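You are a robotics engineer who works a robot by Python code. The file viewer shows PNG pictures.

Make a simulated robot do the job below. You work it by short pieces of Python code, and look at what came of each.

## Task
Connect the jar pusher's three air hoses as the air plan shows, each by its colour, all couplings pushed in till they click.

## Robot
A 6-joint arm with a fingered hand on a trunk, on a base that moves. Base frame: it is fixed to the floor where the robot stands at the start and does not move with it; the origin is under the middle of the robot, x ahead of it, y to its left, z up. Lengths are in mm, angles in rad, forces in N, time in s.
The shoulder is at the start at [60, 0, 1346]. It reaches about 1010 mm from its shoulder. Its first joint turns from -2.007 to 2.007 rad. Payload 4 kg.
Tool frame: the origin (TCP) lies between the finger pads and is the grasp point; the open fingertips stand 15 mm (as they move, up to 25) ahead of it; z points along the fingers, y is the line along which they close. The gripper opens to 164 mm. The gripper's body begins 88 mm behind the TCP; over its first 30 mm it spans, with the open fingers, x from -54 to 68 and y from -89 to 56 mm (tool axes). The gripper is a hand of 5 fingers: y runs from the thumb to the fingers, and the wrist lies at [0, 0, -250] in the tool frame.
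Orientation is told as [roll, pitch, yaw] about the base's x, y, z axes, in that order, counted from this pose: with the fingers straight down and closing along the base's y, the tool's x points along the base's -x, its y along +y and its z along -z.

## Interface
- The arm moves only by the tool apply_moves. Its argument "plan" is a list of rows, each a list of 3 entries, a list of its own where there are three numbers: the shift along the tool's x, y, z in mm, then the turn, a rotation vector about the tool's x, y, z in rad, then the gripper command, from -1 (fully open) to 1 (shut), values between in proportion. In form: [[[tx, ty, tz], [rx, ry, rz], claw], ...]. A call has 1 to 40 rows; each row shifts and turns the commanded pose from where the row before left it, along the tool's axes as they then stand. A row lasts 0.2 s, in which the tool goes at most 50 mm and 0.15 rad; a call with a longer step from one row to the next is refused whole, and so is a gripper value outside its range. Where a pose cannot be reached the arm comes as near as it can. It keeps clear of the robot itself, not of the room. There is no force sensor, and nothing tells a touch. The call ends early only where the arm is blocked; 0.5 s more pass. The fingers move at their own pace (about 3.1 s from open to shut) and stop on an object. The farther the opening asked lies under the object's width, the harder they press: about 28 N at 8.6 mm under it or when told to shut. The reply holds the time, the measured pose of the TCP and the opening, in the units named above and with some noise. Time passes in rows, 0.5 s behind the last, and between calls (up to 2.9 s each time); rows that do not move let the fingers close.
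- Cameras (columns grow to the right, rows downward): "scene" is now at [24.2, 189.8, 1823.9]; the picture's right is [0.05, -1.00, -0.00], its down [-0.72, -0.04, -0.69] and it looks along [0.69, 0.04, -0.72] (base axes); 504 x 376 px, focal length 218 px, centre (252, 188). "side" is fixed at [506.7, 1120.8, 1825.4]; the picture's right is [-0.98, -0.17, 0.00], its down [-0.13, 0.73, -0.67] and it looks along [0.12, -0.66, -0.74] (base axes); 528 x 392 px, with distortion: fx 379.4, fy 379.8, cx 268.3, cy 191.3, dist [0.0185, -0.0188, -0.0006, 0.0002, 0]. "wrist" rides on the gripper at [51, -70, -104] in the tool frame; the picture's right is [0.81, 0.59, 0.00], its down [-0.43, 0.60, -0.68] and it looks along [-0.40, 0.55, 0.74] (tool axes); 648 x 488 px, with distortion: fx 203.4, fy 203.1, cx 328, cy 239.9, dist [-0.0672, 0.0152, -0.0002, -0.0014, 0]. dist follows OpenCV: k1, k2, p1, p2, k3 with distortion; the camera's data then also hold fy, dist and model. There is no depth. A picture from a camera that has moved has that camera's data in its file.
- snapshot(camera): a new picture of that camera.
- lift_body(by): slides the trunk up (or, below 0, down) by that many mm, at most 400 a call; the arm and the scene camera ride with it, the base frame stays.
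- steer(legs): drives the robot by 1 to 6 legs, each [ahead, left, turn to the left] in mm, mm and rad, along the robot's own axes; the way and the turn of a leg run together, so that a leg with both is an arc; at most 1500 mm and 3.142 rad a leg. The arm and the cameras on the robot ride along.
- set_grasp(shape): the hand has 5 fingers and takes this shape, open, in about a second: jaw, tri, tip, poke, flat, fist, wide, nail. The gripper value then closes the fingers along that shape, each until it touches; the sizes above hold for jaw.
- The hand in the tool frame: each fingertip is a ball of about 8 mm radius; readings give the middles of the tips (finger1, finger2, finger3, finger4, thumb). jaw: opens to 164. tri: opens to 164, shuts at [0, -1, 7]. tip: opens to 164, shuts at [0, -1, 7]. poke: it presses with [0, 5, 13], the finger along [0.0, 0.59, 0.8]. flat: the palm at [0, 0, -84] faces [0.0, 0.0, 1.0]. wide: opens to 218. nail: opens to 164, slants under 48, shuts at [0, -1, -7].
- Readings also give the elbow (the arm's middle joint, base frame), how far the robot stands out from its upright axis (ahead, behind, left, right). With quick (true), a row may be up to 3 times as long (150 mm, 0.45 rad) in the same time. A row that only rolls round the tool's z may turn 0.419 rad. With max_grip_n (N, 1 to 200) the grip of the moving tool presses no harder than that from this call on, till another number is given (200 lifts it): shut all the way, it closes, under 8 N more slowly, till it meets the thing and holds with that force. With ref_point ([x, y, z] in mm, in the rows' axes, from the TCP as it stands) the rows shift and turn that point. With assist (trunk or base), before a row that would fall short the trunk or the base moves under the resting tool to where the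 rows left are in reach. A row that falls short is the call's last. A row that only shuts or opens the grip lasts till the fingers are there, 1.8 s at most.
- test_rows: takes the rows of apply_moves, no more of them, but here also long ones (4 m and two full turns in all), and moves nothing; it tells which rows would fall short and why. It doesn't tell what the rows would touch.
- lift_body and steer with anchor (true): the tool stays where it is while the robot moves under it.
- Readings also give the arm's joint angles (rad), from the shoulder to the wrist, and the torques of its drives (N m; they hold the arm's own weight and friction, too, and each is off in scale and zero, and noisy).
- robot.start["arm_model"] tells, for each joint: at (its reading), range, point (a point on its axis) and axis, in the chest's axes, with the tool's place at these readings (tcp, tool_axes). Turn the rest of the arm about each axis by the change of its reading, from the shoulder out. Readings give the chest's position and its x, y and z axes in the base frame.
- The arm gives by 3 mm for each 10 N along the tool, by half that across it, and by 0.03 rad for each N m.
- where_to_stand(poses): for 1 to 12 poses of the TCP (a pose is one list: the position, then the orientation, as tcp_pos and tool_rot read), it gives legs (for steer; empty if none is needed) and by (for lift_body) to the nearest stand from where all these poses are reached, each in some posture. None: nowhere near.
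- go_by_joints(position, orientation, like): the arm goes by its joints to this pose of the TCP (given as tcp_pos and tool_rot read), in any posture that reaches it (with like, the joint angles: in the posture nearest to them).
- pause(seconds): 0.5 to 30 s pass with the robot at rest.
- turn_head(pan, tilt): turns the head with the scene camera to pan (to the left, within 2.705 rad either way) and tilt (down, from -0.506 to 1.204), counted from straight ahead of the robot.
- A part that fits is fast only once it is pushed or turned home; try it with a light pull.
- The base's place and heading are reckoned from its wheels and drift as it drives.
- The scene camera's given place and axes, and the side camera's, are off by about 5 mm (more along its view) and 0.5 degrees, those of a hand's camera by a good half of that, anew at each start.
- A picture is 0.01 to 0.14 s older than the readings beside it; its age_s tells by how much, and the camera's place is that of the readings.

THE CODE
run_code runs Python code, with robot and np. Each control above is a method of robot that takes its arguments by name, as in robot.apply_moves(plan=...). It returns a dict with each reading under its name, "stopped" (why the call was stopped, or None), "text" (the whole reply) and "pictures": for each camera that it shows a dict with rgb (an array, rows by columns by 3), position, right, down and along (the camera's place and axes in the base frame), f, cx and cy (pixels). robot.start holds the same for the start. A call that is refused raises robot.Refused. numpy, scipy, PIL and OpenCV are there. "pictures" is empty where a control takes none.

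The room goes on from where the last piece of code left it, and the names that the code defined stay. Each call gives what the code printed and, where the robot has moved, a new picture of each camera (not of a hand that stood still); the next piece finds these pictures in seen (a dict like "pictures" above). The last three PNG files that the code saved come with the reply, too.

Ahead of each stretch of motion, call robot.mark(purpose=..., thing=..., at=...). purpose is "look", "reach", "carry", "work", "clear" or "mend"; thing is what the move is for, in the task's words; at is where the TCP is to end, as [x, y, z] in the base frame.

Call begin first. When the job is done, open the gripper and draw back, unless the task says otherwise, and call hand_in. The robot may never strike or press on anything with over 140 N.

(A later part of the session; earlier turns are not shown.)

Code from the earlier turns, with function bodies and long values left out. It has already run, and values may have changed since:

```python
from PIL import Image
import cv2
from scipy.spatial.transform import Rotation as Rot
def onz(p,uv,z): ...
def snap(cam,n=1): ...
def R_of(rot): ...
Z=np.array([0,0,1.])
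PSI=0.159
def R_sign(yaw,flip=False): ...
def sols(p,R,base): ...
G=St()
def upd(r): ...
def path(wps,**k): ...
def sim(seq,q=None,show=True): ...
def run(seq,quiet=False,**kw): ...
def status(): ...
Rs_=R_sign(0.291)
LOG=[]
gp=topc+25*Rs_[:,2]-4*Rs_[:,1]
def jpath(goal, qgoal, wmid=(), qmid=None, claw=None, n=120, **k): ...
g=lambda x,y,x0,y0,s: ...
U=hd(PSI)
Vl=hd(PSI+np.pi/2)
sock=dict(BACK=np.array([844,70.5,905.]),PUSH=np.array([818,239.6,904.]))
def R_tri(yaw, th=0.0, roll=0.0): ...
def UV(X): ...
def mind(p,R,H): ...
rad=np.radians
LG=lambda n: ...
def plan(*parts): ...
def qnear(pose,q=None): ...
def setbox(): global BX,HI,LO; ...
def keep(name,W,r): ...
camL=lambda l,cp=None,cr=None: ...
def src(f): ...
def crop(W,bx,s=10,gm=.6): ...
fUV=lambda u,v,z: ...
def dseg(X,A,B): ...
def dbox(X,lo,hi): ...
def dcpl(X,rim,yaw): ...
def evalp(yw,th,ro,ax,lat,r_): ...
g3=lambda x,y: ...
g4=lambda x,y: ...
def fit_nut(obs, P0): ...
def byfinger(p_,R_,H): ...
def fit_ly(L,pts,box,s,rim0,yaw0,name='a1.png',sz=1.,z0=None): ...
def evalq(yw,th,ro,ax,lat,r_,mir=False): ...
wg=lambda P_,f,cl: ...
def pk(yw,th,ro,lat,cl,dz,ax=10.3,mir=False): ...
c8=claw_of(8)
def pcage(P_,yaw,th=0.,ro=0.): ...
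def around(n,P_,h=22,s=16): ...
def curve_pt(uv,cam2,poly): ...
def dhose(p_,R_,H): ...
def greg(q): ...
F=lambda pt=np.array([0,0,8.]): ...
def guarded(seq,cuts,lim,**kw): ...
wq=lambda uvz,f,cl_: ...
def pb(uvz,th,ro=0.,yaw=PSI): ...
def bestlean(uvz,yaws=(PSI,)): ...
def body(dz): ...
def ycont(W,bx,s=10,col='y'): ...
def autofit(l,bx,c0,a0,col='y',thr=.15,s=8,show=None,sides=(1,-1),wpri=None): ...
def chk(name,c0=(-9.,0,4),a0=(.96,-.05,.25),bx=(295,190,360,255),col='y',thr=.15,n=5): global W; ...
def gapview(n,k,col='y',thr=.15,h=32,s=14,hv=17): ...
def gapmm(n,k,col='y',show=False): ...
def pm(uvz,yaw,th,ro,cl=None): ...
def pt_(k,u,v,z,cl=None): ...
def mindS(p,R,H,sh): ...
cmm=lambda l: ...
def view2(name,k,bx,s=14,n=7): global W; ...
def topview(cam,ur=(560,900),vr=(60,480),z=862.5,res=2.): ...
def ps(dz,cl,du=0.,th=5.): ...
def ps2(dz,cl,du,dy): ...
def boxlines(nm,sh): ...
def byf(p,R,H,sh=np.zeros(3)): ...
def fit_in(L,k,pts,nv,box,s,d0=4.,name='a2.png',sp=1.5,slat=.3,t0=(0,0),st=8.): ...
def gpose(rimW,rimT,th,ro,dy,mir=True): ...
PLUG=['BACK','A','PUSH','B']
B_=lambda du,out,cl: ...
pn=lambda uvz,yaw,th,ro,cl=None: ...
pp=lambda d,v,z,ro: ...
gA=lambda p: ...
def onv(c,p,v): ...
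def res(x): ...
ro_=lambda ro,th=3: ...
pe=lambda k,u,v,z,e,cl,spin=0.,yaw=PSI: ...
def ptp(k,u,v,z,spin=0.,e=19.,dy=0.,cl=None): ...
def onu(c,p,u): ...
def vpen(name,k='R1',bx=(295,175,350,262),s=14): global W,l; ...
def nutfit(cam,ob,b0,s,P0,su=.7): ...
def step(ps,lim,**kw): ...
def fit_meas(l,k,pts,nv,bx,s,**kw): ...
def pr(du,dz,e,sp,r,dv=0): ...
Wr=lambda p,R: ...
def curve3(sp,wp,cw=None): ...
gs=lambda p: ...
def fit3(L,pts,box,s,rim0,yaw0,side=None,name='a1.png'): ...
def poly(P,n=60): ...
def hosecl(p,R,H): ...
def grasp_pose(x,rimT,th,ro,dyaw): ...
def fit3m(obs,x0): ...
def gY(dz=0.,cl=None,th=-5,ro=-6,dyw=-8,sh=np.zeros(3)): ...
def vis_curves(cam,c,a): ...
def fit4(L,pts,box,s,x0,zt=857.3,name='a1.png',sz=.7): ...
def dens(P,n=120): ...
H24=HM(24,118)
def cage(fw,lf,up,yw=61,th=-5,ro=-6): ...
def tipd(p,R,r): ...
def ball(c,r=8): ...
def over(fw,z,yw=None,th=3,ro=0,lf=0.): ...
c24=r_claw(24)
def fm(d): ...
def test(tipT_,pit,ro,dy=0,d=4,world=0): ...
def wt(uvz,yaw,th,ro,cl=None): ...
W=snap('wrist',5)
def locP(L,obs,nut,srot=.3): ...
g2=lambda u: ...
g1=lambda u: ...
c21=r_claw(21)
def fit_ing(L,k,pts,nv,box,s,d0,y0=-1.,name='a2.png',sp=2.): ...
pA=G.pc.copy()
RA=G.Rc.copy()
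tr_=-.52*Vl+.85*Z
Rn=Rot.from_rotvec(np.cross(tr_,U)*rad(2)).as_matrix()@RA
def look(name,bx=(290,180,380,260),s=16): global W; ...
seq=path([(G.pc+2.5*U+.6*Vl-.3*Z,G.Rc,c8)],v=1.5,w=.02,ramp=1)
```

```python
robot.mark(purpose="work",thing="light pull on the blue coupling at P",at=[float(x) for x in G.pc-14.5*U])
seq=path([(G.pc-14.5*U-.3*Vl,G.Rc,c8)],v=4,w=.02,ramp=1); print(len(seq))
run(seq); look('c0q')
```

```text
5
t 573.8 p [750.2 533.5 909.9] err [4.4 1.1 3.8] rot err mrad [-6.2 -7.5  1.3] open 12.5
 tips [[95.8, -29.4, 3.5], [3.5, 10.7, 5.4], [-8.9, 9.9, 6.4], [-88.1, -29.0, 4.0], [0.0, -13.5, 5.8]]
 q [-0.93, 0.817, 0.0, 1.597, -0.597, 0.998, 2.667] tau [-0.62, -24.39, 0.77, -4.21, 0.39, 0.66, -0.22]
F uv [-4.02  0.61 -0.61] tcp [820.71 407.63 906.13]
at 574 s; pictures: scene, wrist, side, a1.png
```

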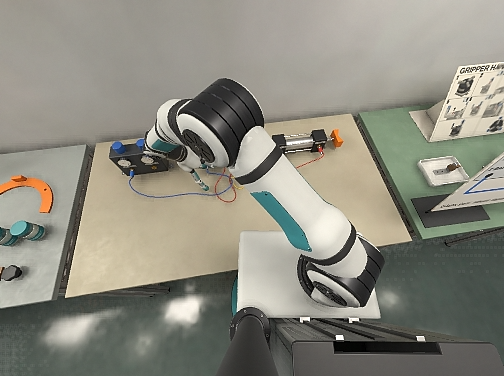

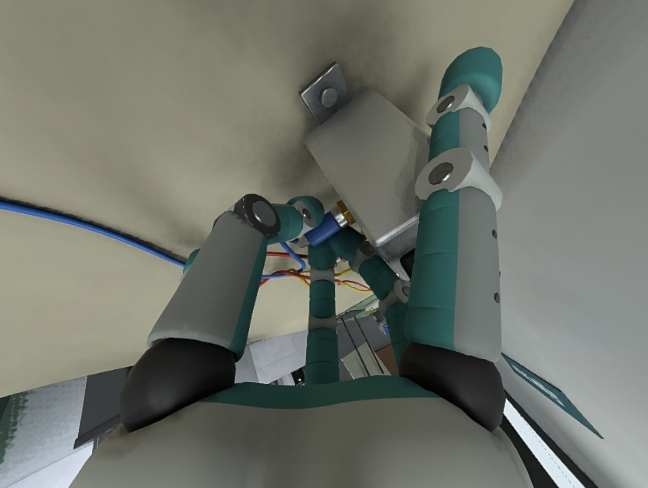

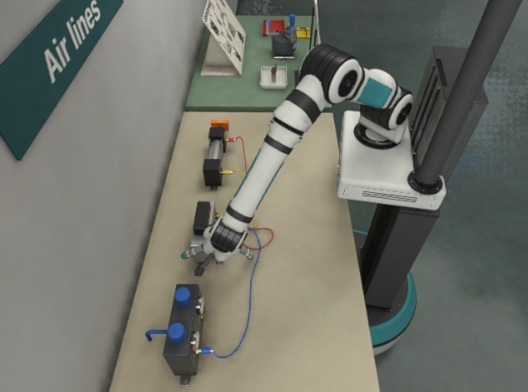

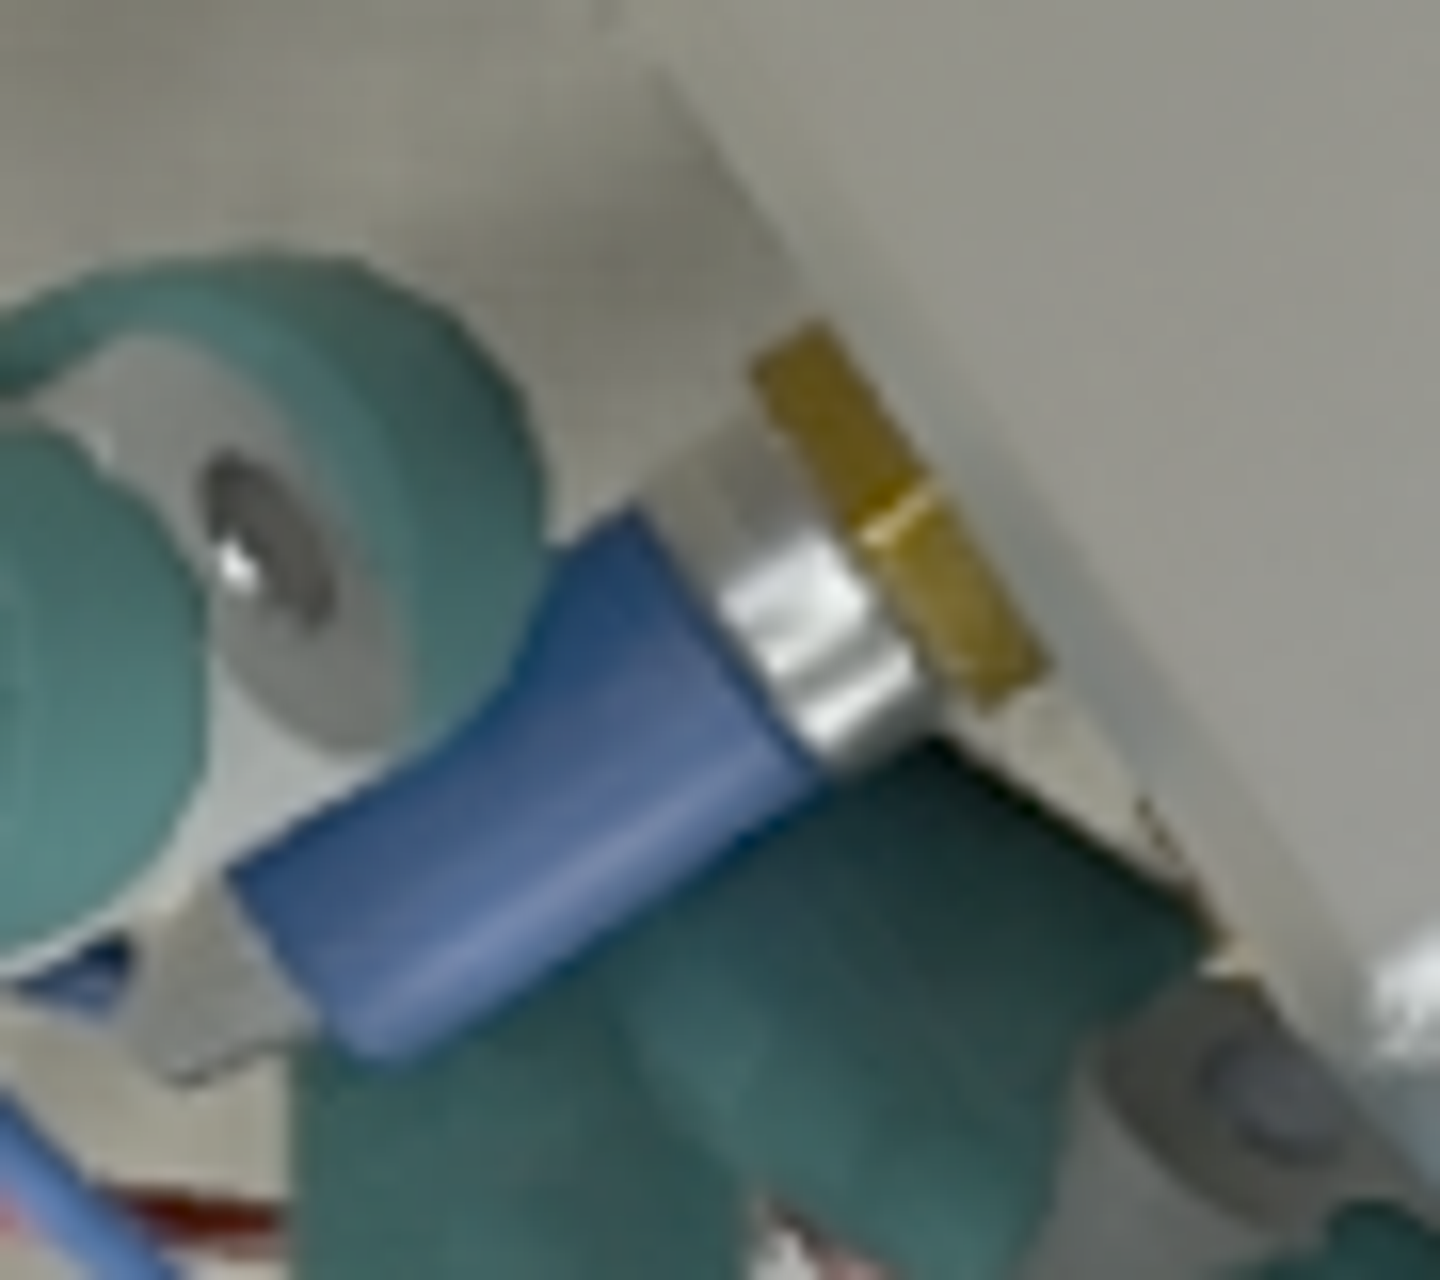

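```python
PLUG.append('P'); setbox()
pB=G.pc.copy(); RB=G.Rc.copy()
def ori(yaw,th,ro): return R_tri(PSI+rad(yaw),rad(th),rad(ro))
wps=[(pB-2*U-10*RB[:,2],RB,c24),(pB-7*U+14*Vl+32*Z,ori(2,11,-24),c24),(fUV(790,425,985),ori(15,6,-14),c24),(fUV(745,395,1030),ori(45,0,0),c24)]
seq=[(pB+1*U,RB,c24),(pB+.5*U,RB,c24)]
G_pc=G.pc.copy(); G.pc=pB+.5*U; seq+=[(p,R,c24) for p,R,c in path(wps,v=26,w=.11,ramp=3)]; G.pc=G_pc
sim(seq)
for p,R,c in seq: print(np.round(UV(p),0),'%.1f %s'%mind(p,R,H24),fm(byf(p,R,H24)))
```

```text
rows 15 end q [-0.78  0.32  1.96  0.    0.86  1.4 ] min margins [1.01 0.63 0.6  2.27 0.42 0.33] max step [0.02 0.08 0.06 0.07 0.05 0.16]
[822. 408. 906.] -2.5 f2/valve f1 17.0 f2 -2.5 f3 5.8 f4 9.9 th 6.6
[821. 408. 906.] -2.0 f2/valve f1 17.0 f2 -2.0 f3 5.8 f4 9.9 th 6.6
[818. 410. 911.] 1.6 f2/valve f1 19.3 f2 1.6 f3 4.0 f4 14.5 th 7.9
[816. 415. 921.] 6.3 f2/valve f1 25.0 f2 6.3 f3 7.6 f4 25.4 th 13.1
[814. 422. 937.] 10.1 f2/valve f1 35.1 f2 10.1 f3 21.7 f4 43.4 th 23.7
[806. 423. 958.] 20.0 f2/sol f1 46.3 f2 20.0 f3 42.6 f4 70.0 th 36.1
[797. 424. 975.] 31.0 f2/sol f1 61.0 f2 31.0 f3 58.9 f4 91.9 th 51.0
[788. 425. 987.] 40.8 f2/sol f1 73.9 f2 40.8 f3 66.1 f4 109.3 th 66.2
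[780. 424. 998.] 50.3 f2/sol f1 68.7 f2 50.3 f3 73.6 f4 124.6 th 80.6
[ 772.  421. 1009.] 59.8 f2/sol f1 67.6 f2 59.8 f3 81.9 f4 138.8 th 94.7
[ 764.  415. 1017.] 69.3 f2/sol f1 70.4 f2 69.3 f3 90.4 f4 151.3 th 105.0
[ 756.  408. 1024.] 77.9 f1/reg f1 77.9 f2 78.3 f3 98.2 f4 161.5 th 114.3
[ 751.  402. 1028.] 84.5 f2/sol f1 85.9 f2 84.5 f3 103.4 f4 167.4 th 121.1
[ 747.  397. 1029.] 88.1 f2/sol f1 91.9 f2 88.1 f3 106.5 f4 170.4 th 125.5
[ 745.  395. 1030.] 89.8 f2/sol f1 95.0 f2 89.8 f3 107.9 f4 171.5 th 127.7
at 574 s; pictures: none, as the robot has not moved
```

```python
wps=[(pB-3*U-10*RB[:,2],RB,c21),(pB-8*U+14*Vl+32*Z,ori(2,11,-24),c24),(fUV(790,425,985),ori(15,6,-14),c24),(fUV(745,395,1030),ori(45,0,0),c24)]
seq=[(pB,RB,c21),(pB-.5*U,RB,c21)]
G_pc=G.pc.copy(); G.pc=pB-.5*U; s2=path(wps,v=26,w=.11,ramp=3); G.pc=G_pc
seq+=[(p,R,c21 if i<2 else c24) for i,(p,R,c) in enumerate(s2)]
robot.mark(purpose="clear",thing="blue coupling at valve port P",at=[float(x) for x in seq[-1][0]])
run(seq)
W=snap('wrist',1); W=snap('wrist',7); keep('c0r',W,G.r); print(F())
Image.fromarray(crop(W,(100,40,560,400),3,.7)).save('a1.png')
S=snap('side',7); Image.fromarray(crop(S,(150,110,330,380),5,.8)).save('a2.png')
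Image.fromarray(topview(camL(LOG[-1]),(540,900),(20,560),860,2.5)).save('a3.png')
```

```text
t 578.0 p [ 675.1  509.7 1034.5] err [2.  1.7 4.5] rot err mrad [ -740.2   102.9 -2827.1] open 32.4
 tips [[113.3, -36.7, -10.7], [14.6, 20.2, 5.3], [-13.9, 18.9, 5.7], [-111.9, -36.5, -9.9], [-0.2, -23.7, 8.0]]
 q [-0.784, 0.321, 0.0, 1.944, -0.007, 0.88, 1.415] tau [0.78, -18.48, 0.89, -7.25, 0.02, -0.1, -0.28]
[-0.29 -0.4   1.18]
at 578 s; pictures: scene, wrist, side, a1.png, a2.png, a3.png
```

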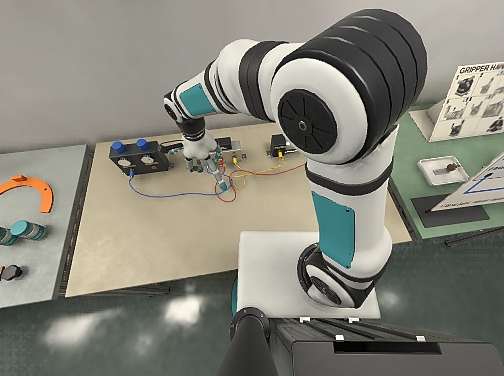

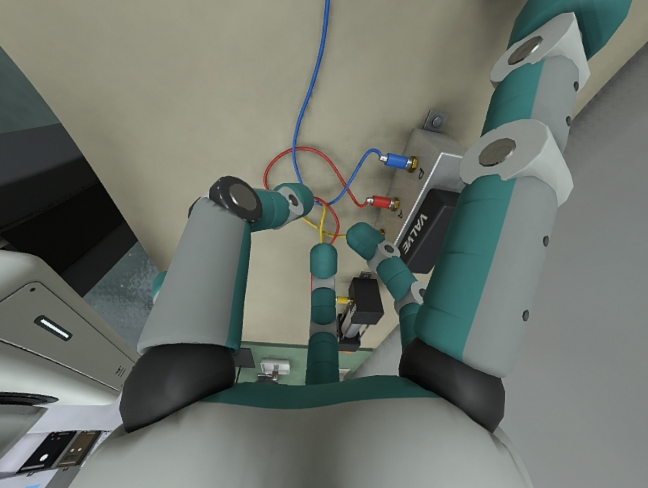

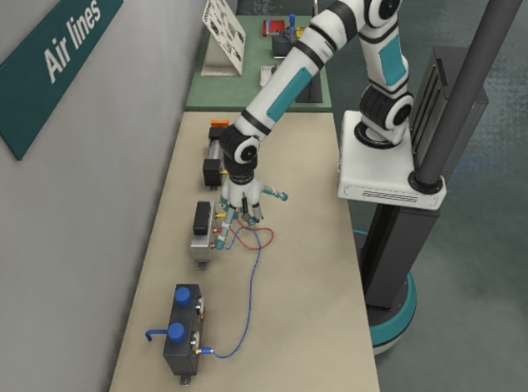

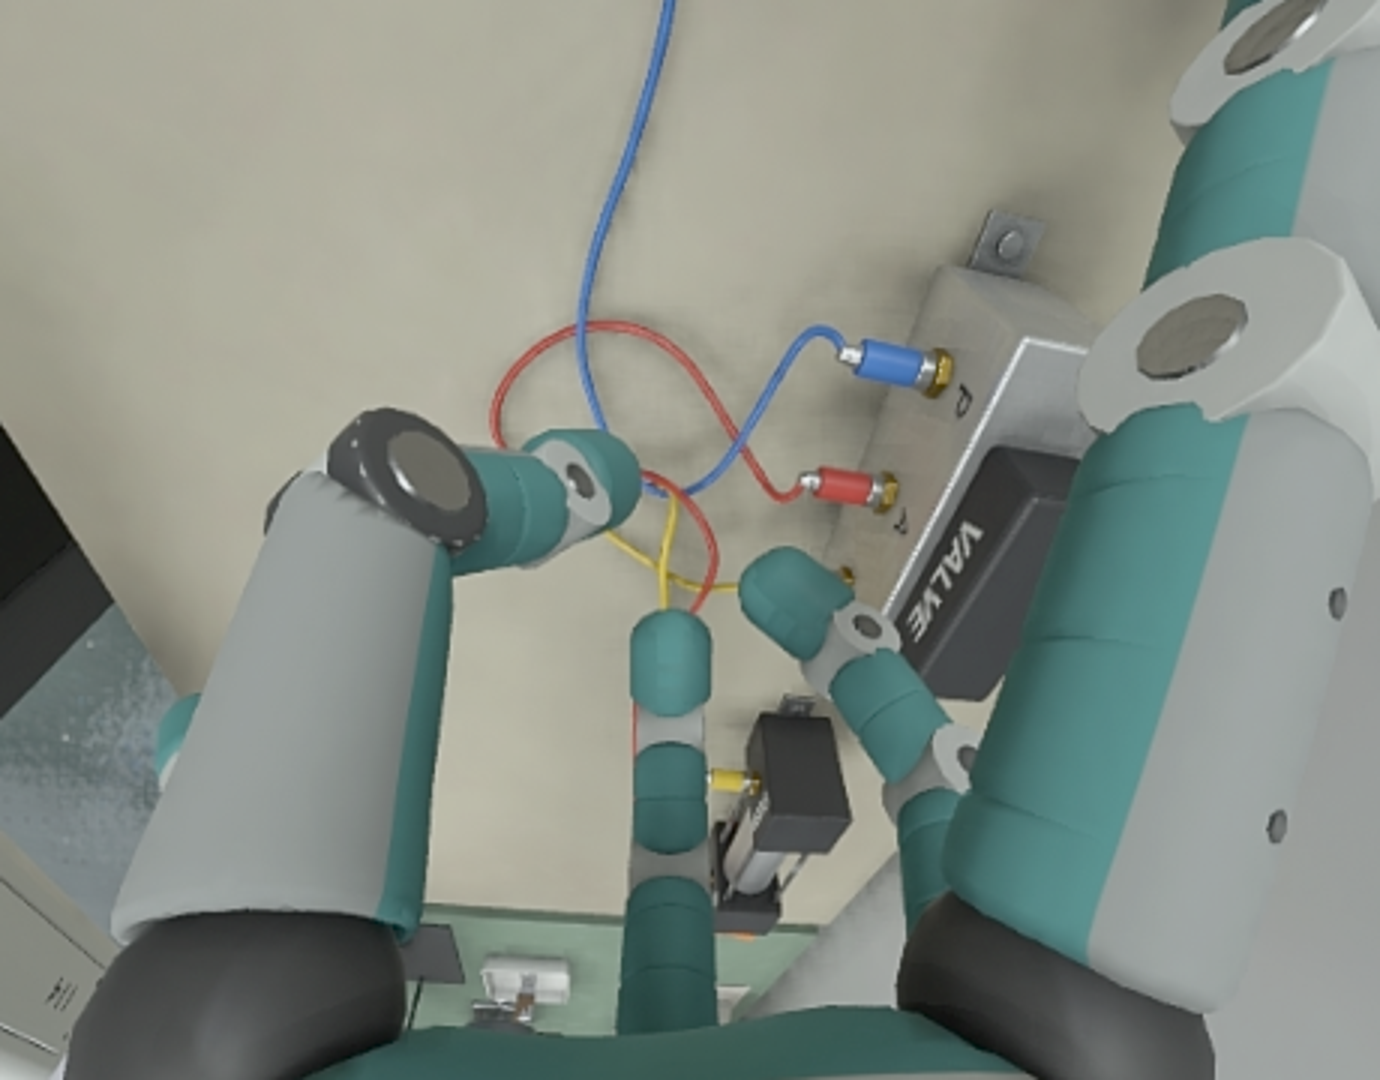

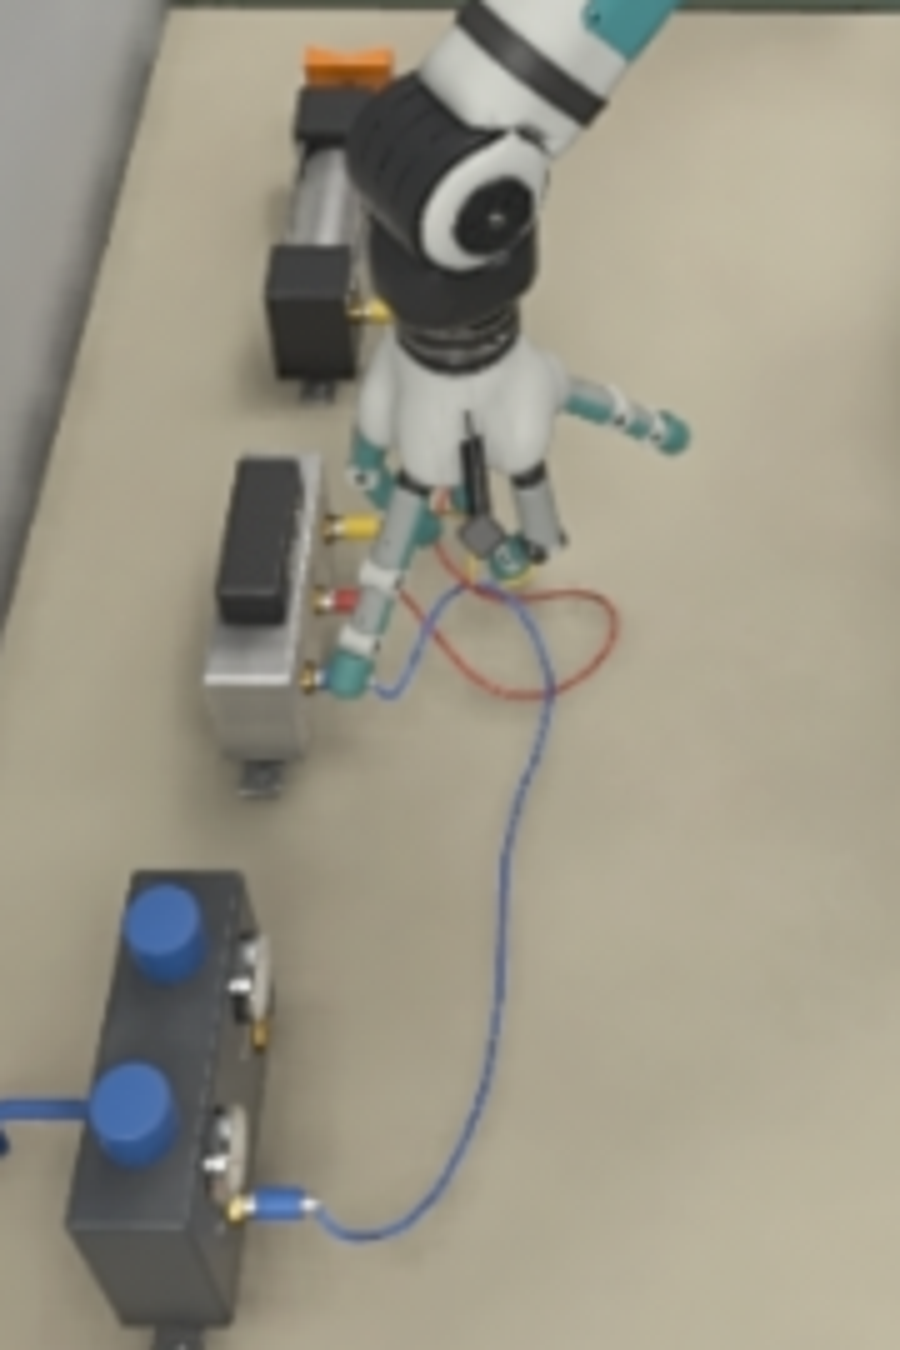

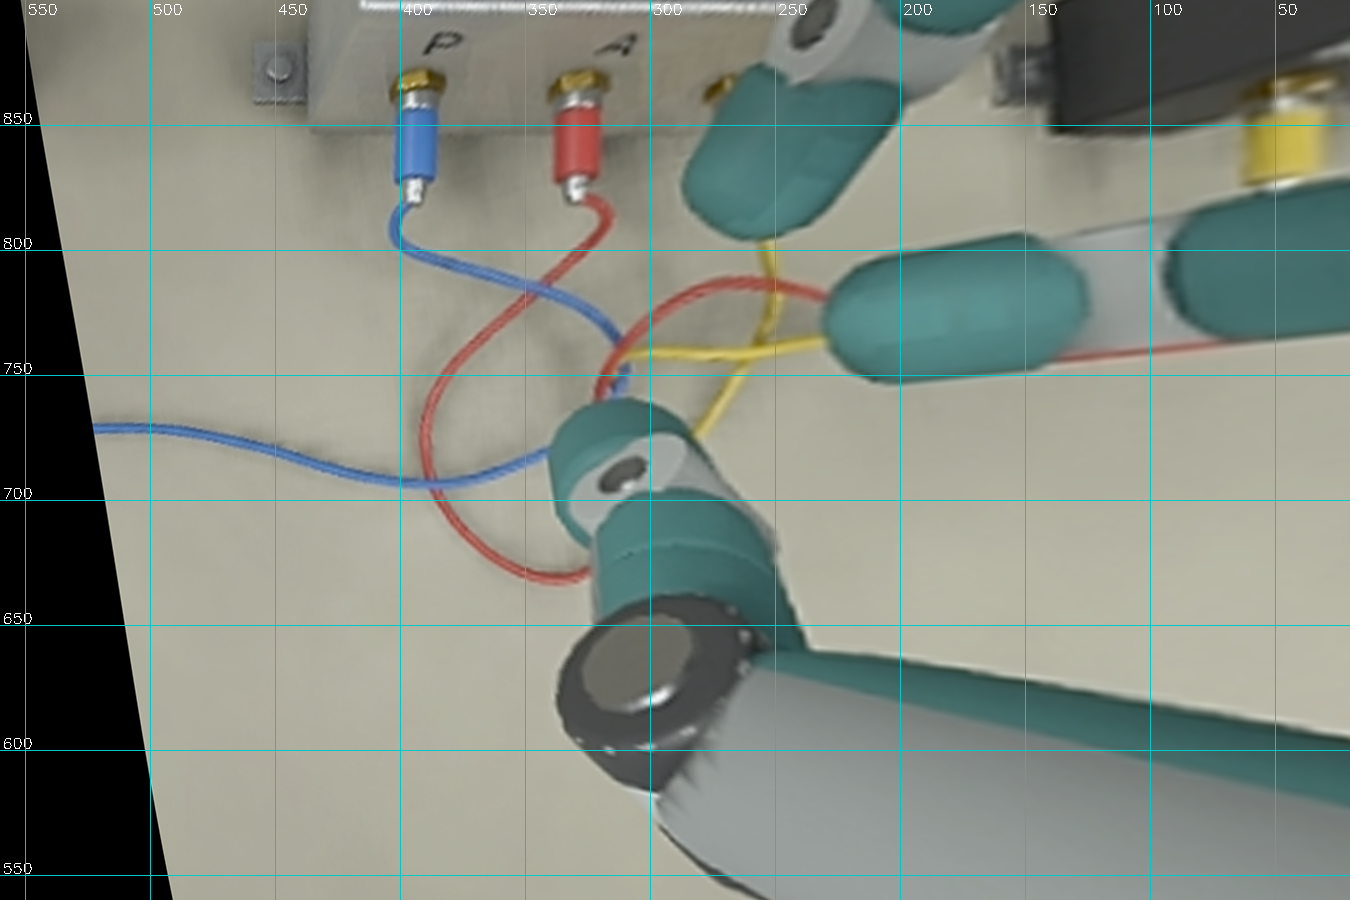

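```python
print(G.r['tool_rot']); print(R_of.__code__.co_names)
import types
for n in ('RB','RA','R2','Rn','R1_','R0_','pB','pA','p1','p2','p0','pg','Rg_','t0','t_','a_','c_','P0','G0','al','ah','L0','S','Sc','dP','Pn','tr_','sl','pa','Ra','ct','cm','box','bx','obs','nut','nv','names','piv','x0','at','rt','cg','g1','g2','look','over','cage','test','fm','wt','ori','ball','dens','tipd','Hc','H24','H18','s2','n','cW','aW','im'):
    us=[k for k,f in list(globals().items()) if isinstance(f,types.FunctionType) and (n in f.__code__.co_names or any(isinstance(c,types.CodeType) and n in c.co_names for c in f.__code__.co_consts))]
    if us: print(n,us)
```

```text
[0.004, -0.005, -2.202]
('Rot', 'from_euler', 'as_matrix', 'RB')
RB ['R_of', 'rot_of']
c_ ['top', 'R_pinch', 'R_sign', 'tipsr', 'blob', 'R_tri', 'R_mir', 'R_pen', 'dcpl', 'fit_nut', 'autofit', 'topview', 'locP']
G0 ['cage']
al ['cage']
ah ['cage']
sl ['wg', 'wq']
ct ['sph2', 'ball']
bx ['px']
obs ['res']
at 578 s; pictures: none, as the robot has not moved
```

```python
RB=np.diag([-1.,1,-1]); upd(G.r); status(); LOG[-1]['R']=G.R.copy()
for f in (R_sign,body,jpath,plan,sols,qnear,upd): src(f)
print(gp,Rs_,G.parked)
print(gapmm('c0r','A','r'),gapmm('c0r','P','b'))
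st=robot.start['pictures']
Image.fromarray(crop(st['side'],(150,60,400,330),5,.8)).save('a1.png')
Image.fromarray(crop(st['scene'],(150,40,400,240),6,.8)).save('a2.png')
Sc=snap('scene',7); Image.fromarray(crop(Sc,(90,100,330,260),6,.8)).save('a3.png')
```

```text
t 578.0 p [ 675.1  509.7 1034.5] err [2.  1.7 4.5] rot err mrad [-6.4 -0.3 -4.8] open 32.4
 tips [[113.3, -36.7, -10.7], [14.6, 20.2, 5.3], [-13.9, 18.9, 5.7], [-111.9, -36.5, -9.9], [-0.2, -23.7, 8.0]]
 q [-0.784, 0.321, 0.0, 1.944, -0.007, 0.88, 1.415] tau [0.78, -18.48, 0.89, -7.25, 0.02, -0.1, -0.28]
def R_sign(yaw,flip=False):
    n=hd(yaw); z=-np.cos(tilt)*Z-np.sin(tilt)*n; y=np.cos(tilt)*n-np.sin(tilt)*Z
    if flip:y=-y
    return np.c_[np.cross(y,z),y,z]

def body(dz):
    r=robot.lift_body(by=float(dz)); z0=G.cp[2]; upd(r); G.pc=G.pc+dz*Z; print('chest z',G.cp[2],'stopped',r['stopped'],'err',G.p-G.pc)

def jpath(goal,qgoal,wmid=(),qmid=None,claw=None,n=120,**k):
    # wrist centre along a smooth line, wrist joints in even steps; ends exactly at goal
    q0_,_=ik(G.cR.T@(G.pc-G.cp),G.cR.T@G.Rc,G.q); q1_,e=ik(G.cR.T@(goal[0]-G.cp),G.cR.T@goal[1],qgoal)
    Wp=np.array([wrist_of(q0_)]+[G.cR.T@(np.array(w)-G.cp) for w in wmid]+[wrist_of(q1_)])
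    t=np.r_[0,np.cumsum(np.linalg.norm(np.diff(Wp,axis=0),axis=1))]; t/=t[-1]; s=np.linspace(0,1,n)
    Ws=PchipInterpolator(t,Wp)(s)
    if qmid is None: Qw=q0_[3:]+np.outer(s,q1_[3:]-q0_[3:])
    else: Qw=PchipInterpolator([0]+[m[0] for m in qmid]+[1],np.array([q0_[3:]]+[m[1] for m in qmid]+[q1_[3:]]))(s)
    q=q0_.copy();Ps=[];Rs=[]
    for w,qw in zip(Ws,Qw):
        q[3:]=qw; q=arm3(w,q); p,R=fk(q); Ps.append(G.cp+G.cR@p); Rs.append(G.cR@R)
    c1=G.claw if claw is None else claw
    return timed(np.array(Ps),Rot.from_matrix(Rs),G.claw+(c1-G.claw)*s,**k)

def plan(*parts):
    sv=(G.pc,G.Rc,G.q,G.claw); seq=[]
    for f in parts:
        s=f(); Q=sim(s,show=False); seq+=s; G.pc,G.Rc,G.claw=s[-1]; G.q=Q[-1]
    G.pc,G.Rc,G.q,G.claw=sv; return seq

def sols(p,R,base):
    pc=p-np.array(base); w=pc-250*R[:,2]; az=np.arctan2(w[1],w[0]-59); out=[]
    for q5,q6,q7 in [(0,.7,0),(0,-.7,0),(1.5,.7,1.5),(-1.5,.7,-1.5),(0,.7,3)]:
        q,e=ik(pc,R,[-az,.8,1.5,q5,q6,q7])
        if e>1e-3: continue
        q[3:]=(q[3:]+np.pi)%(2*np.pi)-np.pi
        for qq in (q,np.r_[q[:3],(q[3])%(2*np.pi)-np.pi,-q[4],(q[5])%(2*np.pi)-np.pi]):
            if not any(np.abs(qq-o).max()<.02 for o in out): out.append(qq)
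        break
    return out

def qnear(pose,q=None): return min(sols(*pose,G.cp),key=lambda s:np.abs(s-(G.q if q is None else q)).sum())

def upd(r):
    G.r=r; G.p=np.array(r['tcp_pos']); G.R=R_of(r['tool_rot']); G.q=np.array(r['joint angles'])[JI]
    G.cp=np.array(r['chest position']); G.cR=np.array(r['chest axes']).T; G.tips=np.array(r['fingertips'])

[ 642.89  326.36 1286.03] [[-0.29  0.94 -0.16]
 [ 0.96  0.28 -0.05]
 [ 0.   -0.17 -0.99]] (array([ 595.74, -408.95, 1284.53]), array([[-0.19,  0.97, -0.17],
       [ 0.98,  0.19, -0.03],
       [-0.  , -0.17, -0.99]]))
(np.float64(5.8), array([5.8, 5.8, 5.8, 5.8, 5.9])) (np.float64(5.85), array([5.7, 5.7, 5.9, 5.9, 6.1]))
at 578 s; pictures: a1.png, a2.png, a3.png
```

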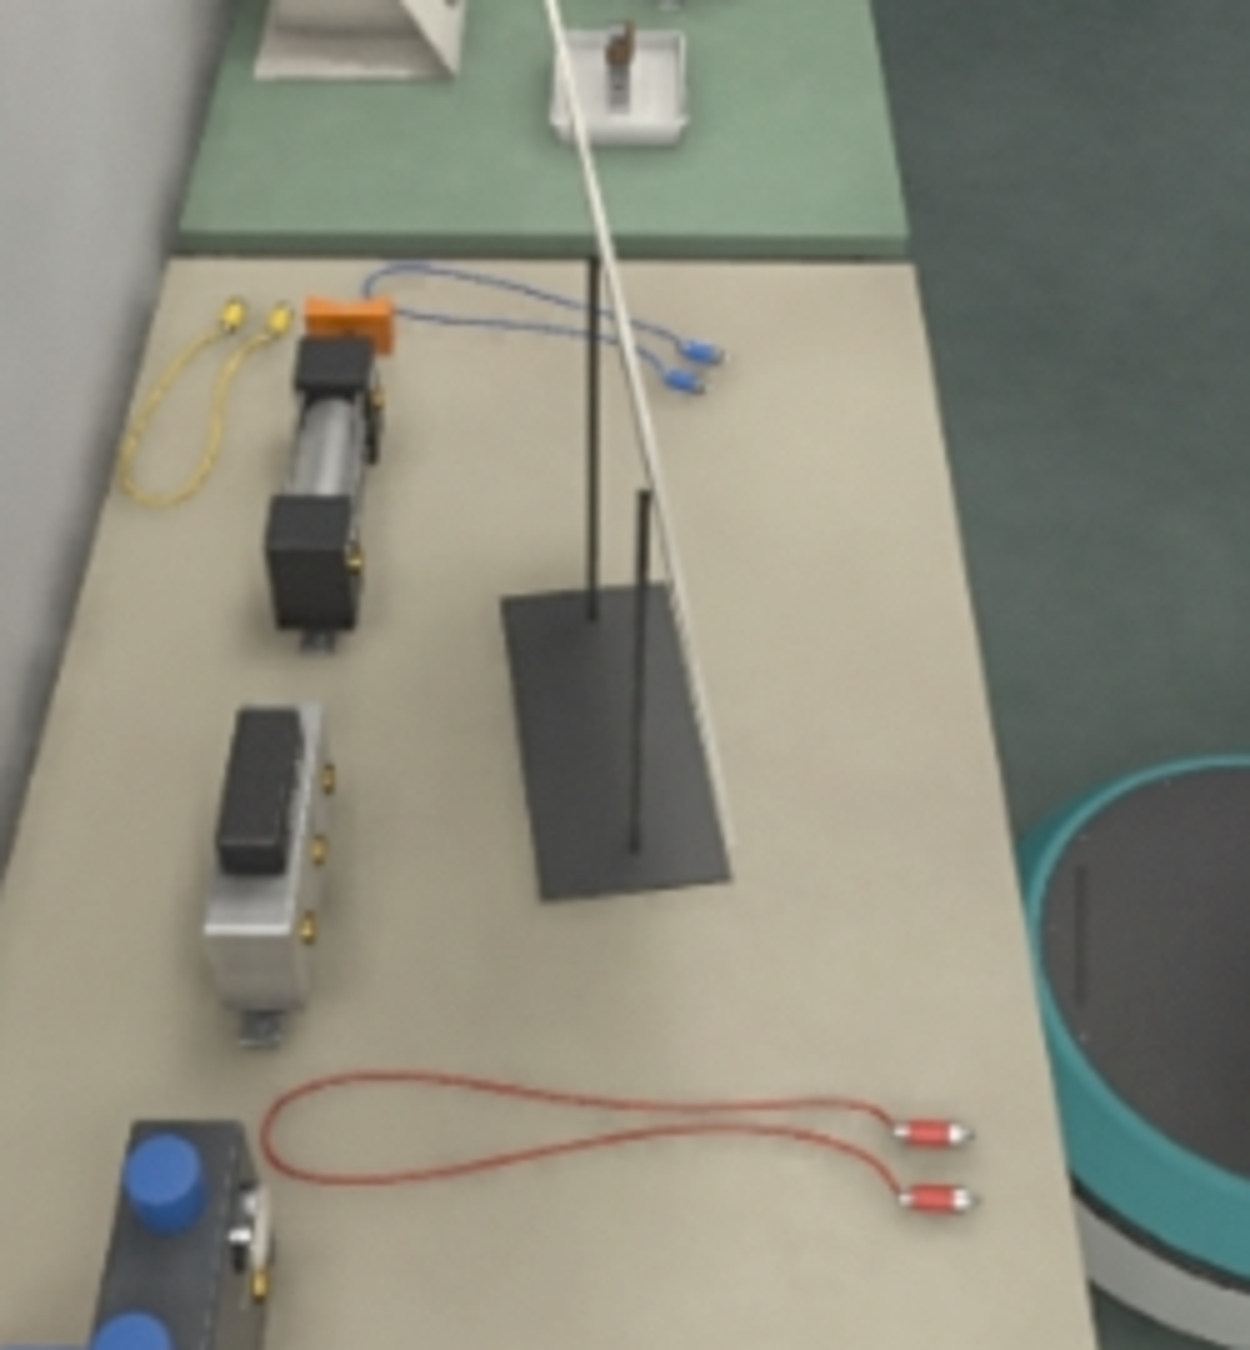

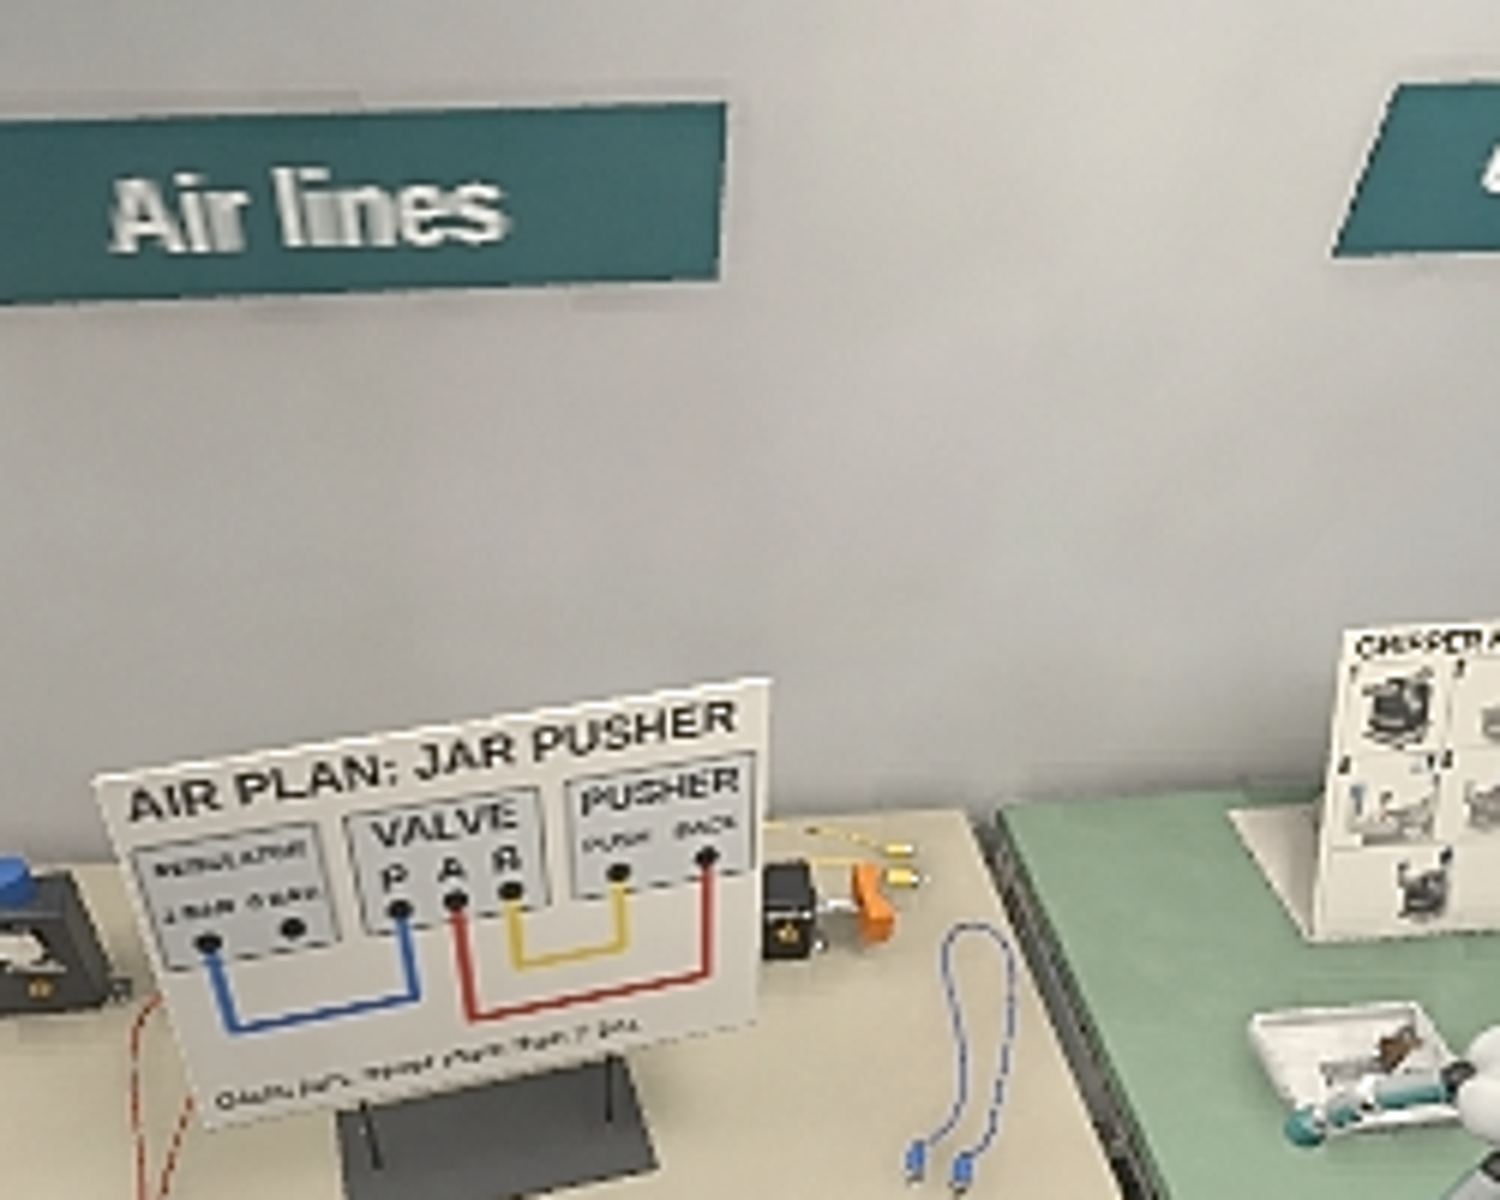

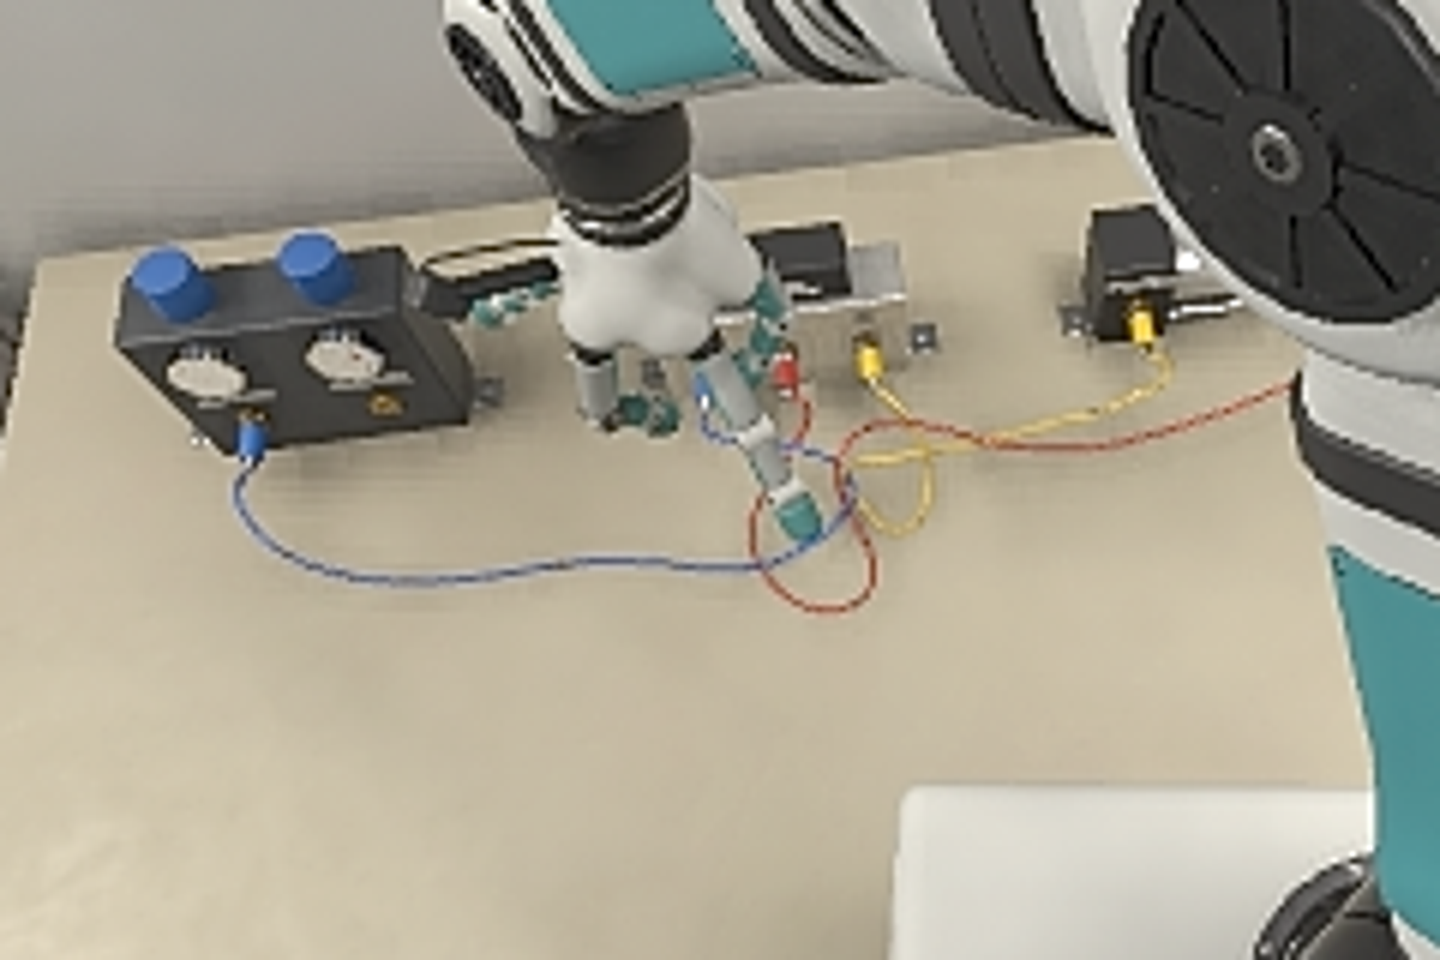

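```python
fp_px=[g(*u,150,60,5) for u in [(732,881),(668,583),(501,598),(541,900)]]
S0=st['side']
FP=np.array([onz(S0,u,863) for u in fp_px]); print(np.round(UV(FP),1))
FPc=np.array([onz(S0,np.array(u)+[1.8,2.5],863) for u in fp_px]); print(np.round(UV(FPc),1))
def tv(cam,polys,ur=(540,900),vr=(-100,480),z=862.5,res=2.5):
    im=topview(cam,ur,vr,z,res)
    for P,c in polys:
        Q=UV(P); cv2.polylines(im,[np.round(np.c_[(vr[1]-Q[:,1])*res,(ur[1]-Q[:,0])*res]).astype(np.int32)],True,c,1)
    return im
Image.fromarray(tv(S,[(FP,(255,0,255))])).save('a1.png')
Image.fromarray(tv(Sc,[(FPc,(255,0,255))])).save('a2.png')
```

```text
[[601.6 333.7 863. ]
 [638.1  74.7 863. ]
 [756.4  91.3 863. ]
 [719.6 349.6 863. ]]
[[596.4 343.  863. ]
 [631.9  87.  863. ]
 [749.5 103.4 863. ]
 [713.8 358.8 863. ]]
at 578 s; pictures: a1.png, a2.png
```

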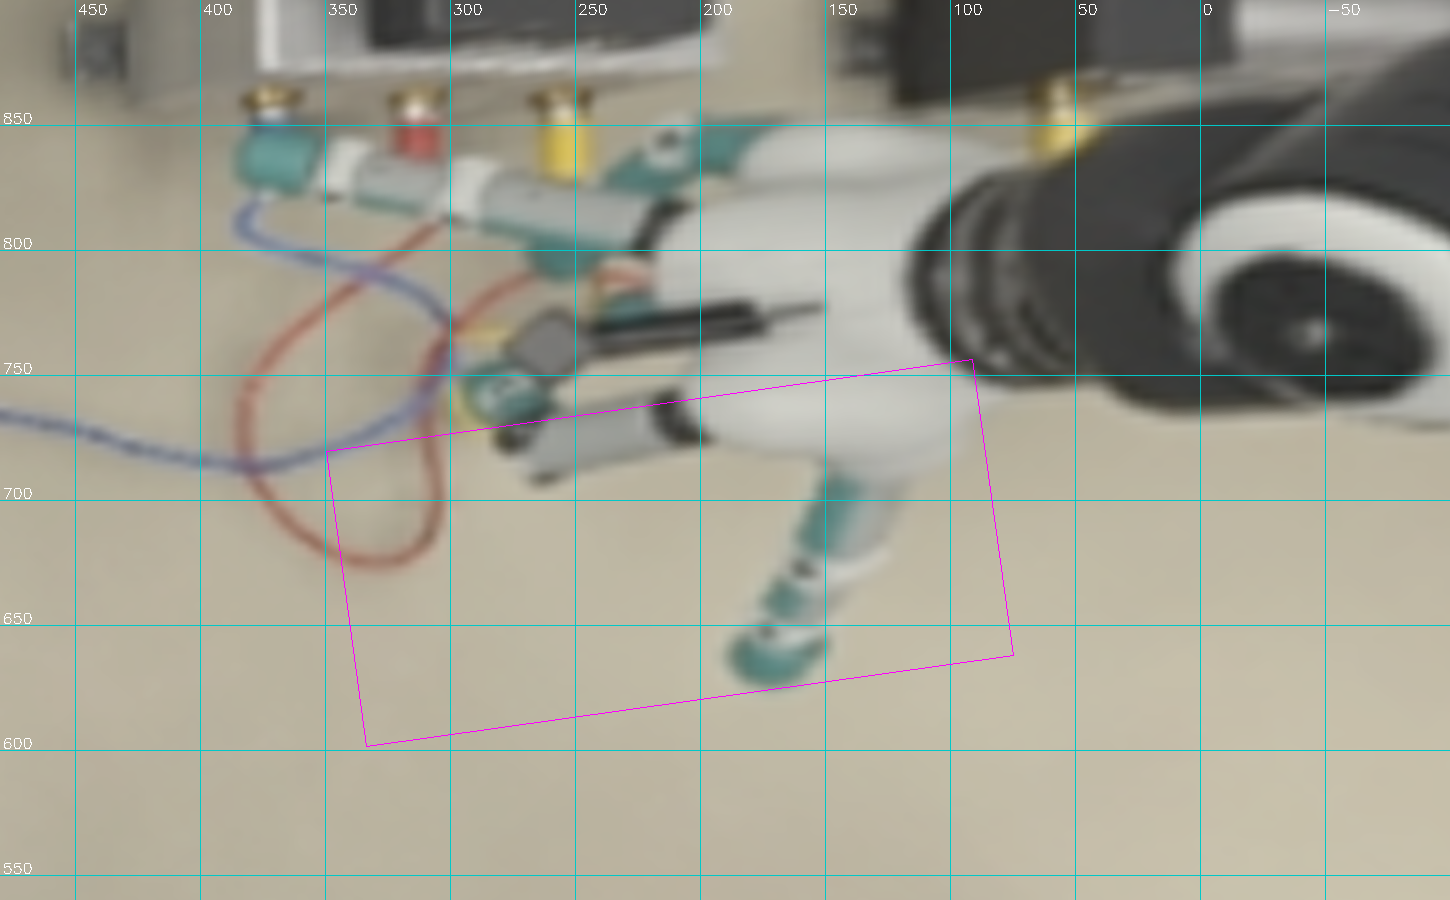

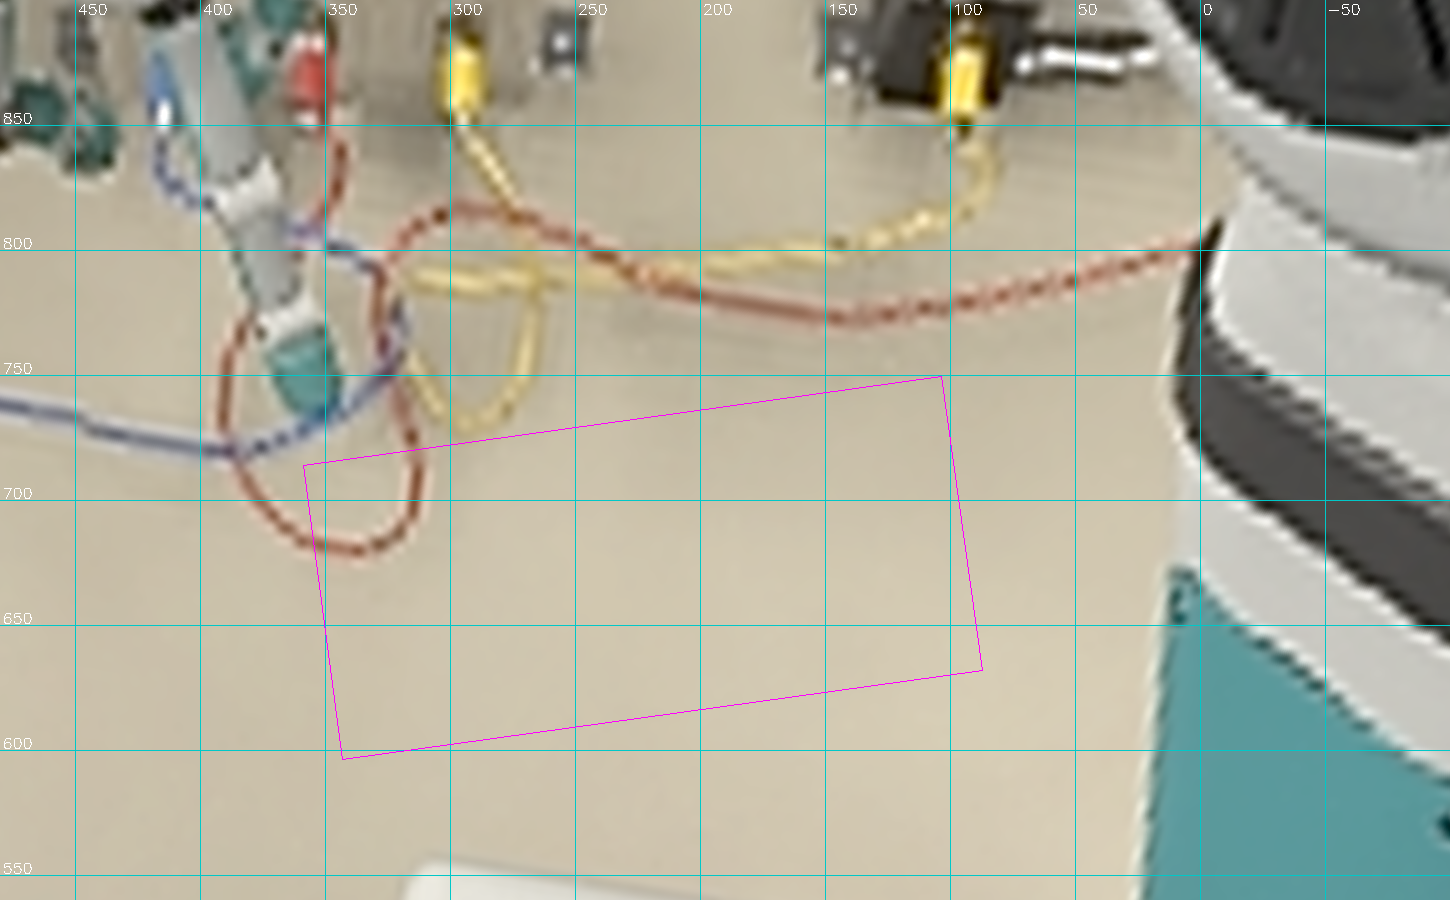

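```python
ims=[]
for n_ in ('y4x','y4y','b1n','c0c','c0d','c0h'):
    try:
        l=LG(n_); print(n_,gapmm(n_,'B','y'),'dist %.0f'%np.linalg.norm(camL(l)['position']-sock['B']),np.round(UV(camL(l)['position']-sock['B'])))
        ims.append(around(n_,sock['B']-8*U,22,10))
    except Exception as e: print(n_,e)
Image.fromarray(np.vstack([np.hstack(ims[:3]),np.hstack(ims[3:6])])).save('a1.png')
```

```text
y4x (np.float64(5.3), array([5.7, 5.7, 5.3, 5. , 5.1])) dist 144 [-95. -99.  45.]
y4y (np.float64(6.5), array([2.5, 6.5, 8.3, 9.4, 2.5])) dist 183 [-110. -120.   84.]
b1n (np.float64(7.05), array([ 7.1,  7.5,  4.8, 10.6,  6.3])) dist 187 [-94.  60. 150.]
c0c (np.float64(5.5), array([5.6, 5.9, 5.5, 5.4, 5.2])) dist 231 [-168.  131.   89.]
c0d (np.float64(5.05), array([3.6, 4.4, 5.4, 5.6, 5.1])) dist 229 [-172.  122.   90.]
c0h (np.float64(6.7), array([6.6, 6.8, 6.8, 6.7, 6.5])) dist 235 [ -9. 224.  71.]
at 578 s; pictures: a1.png
```

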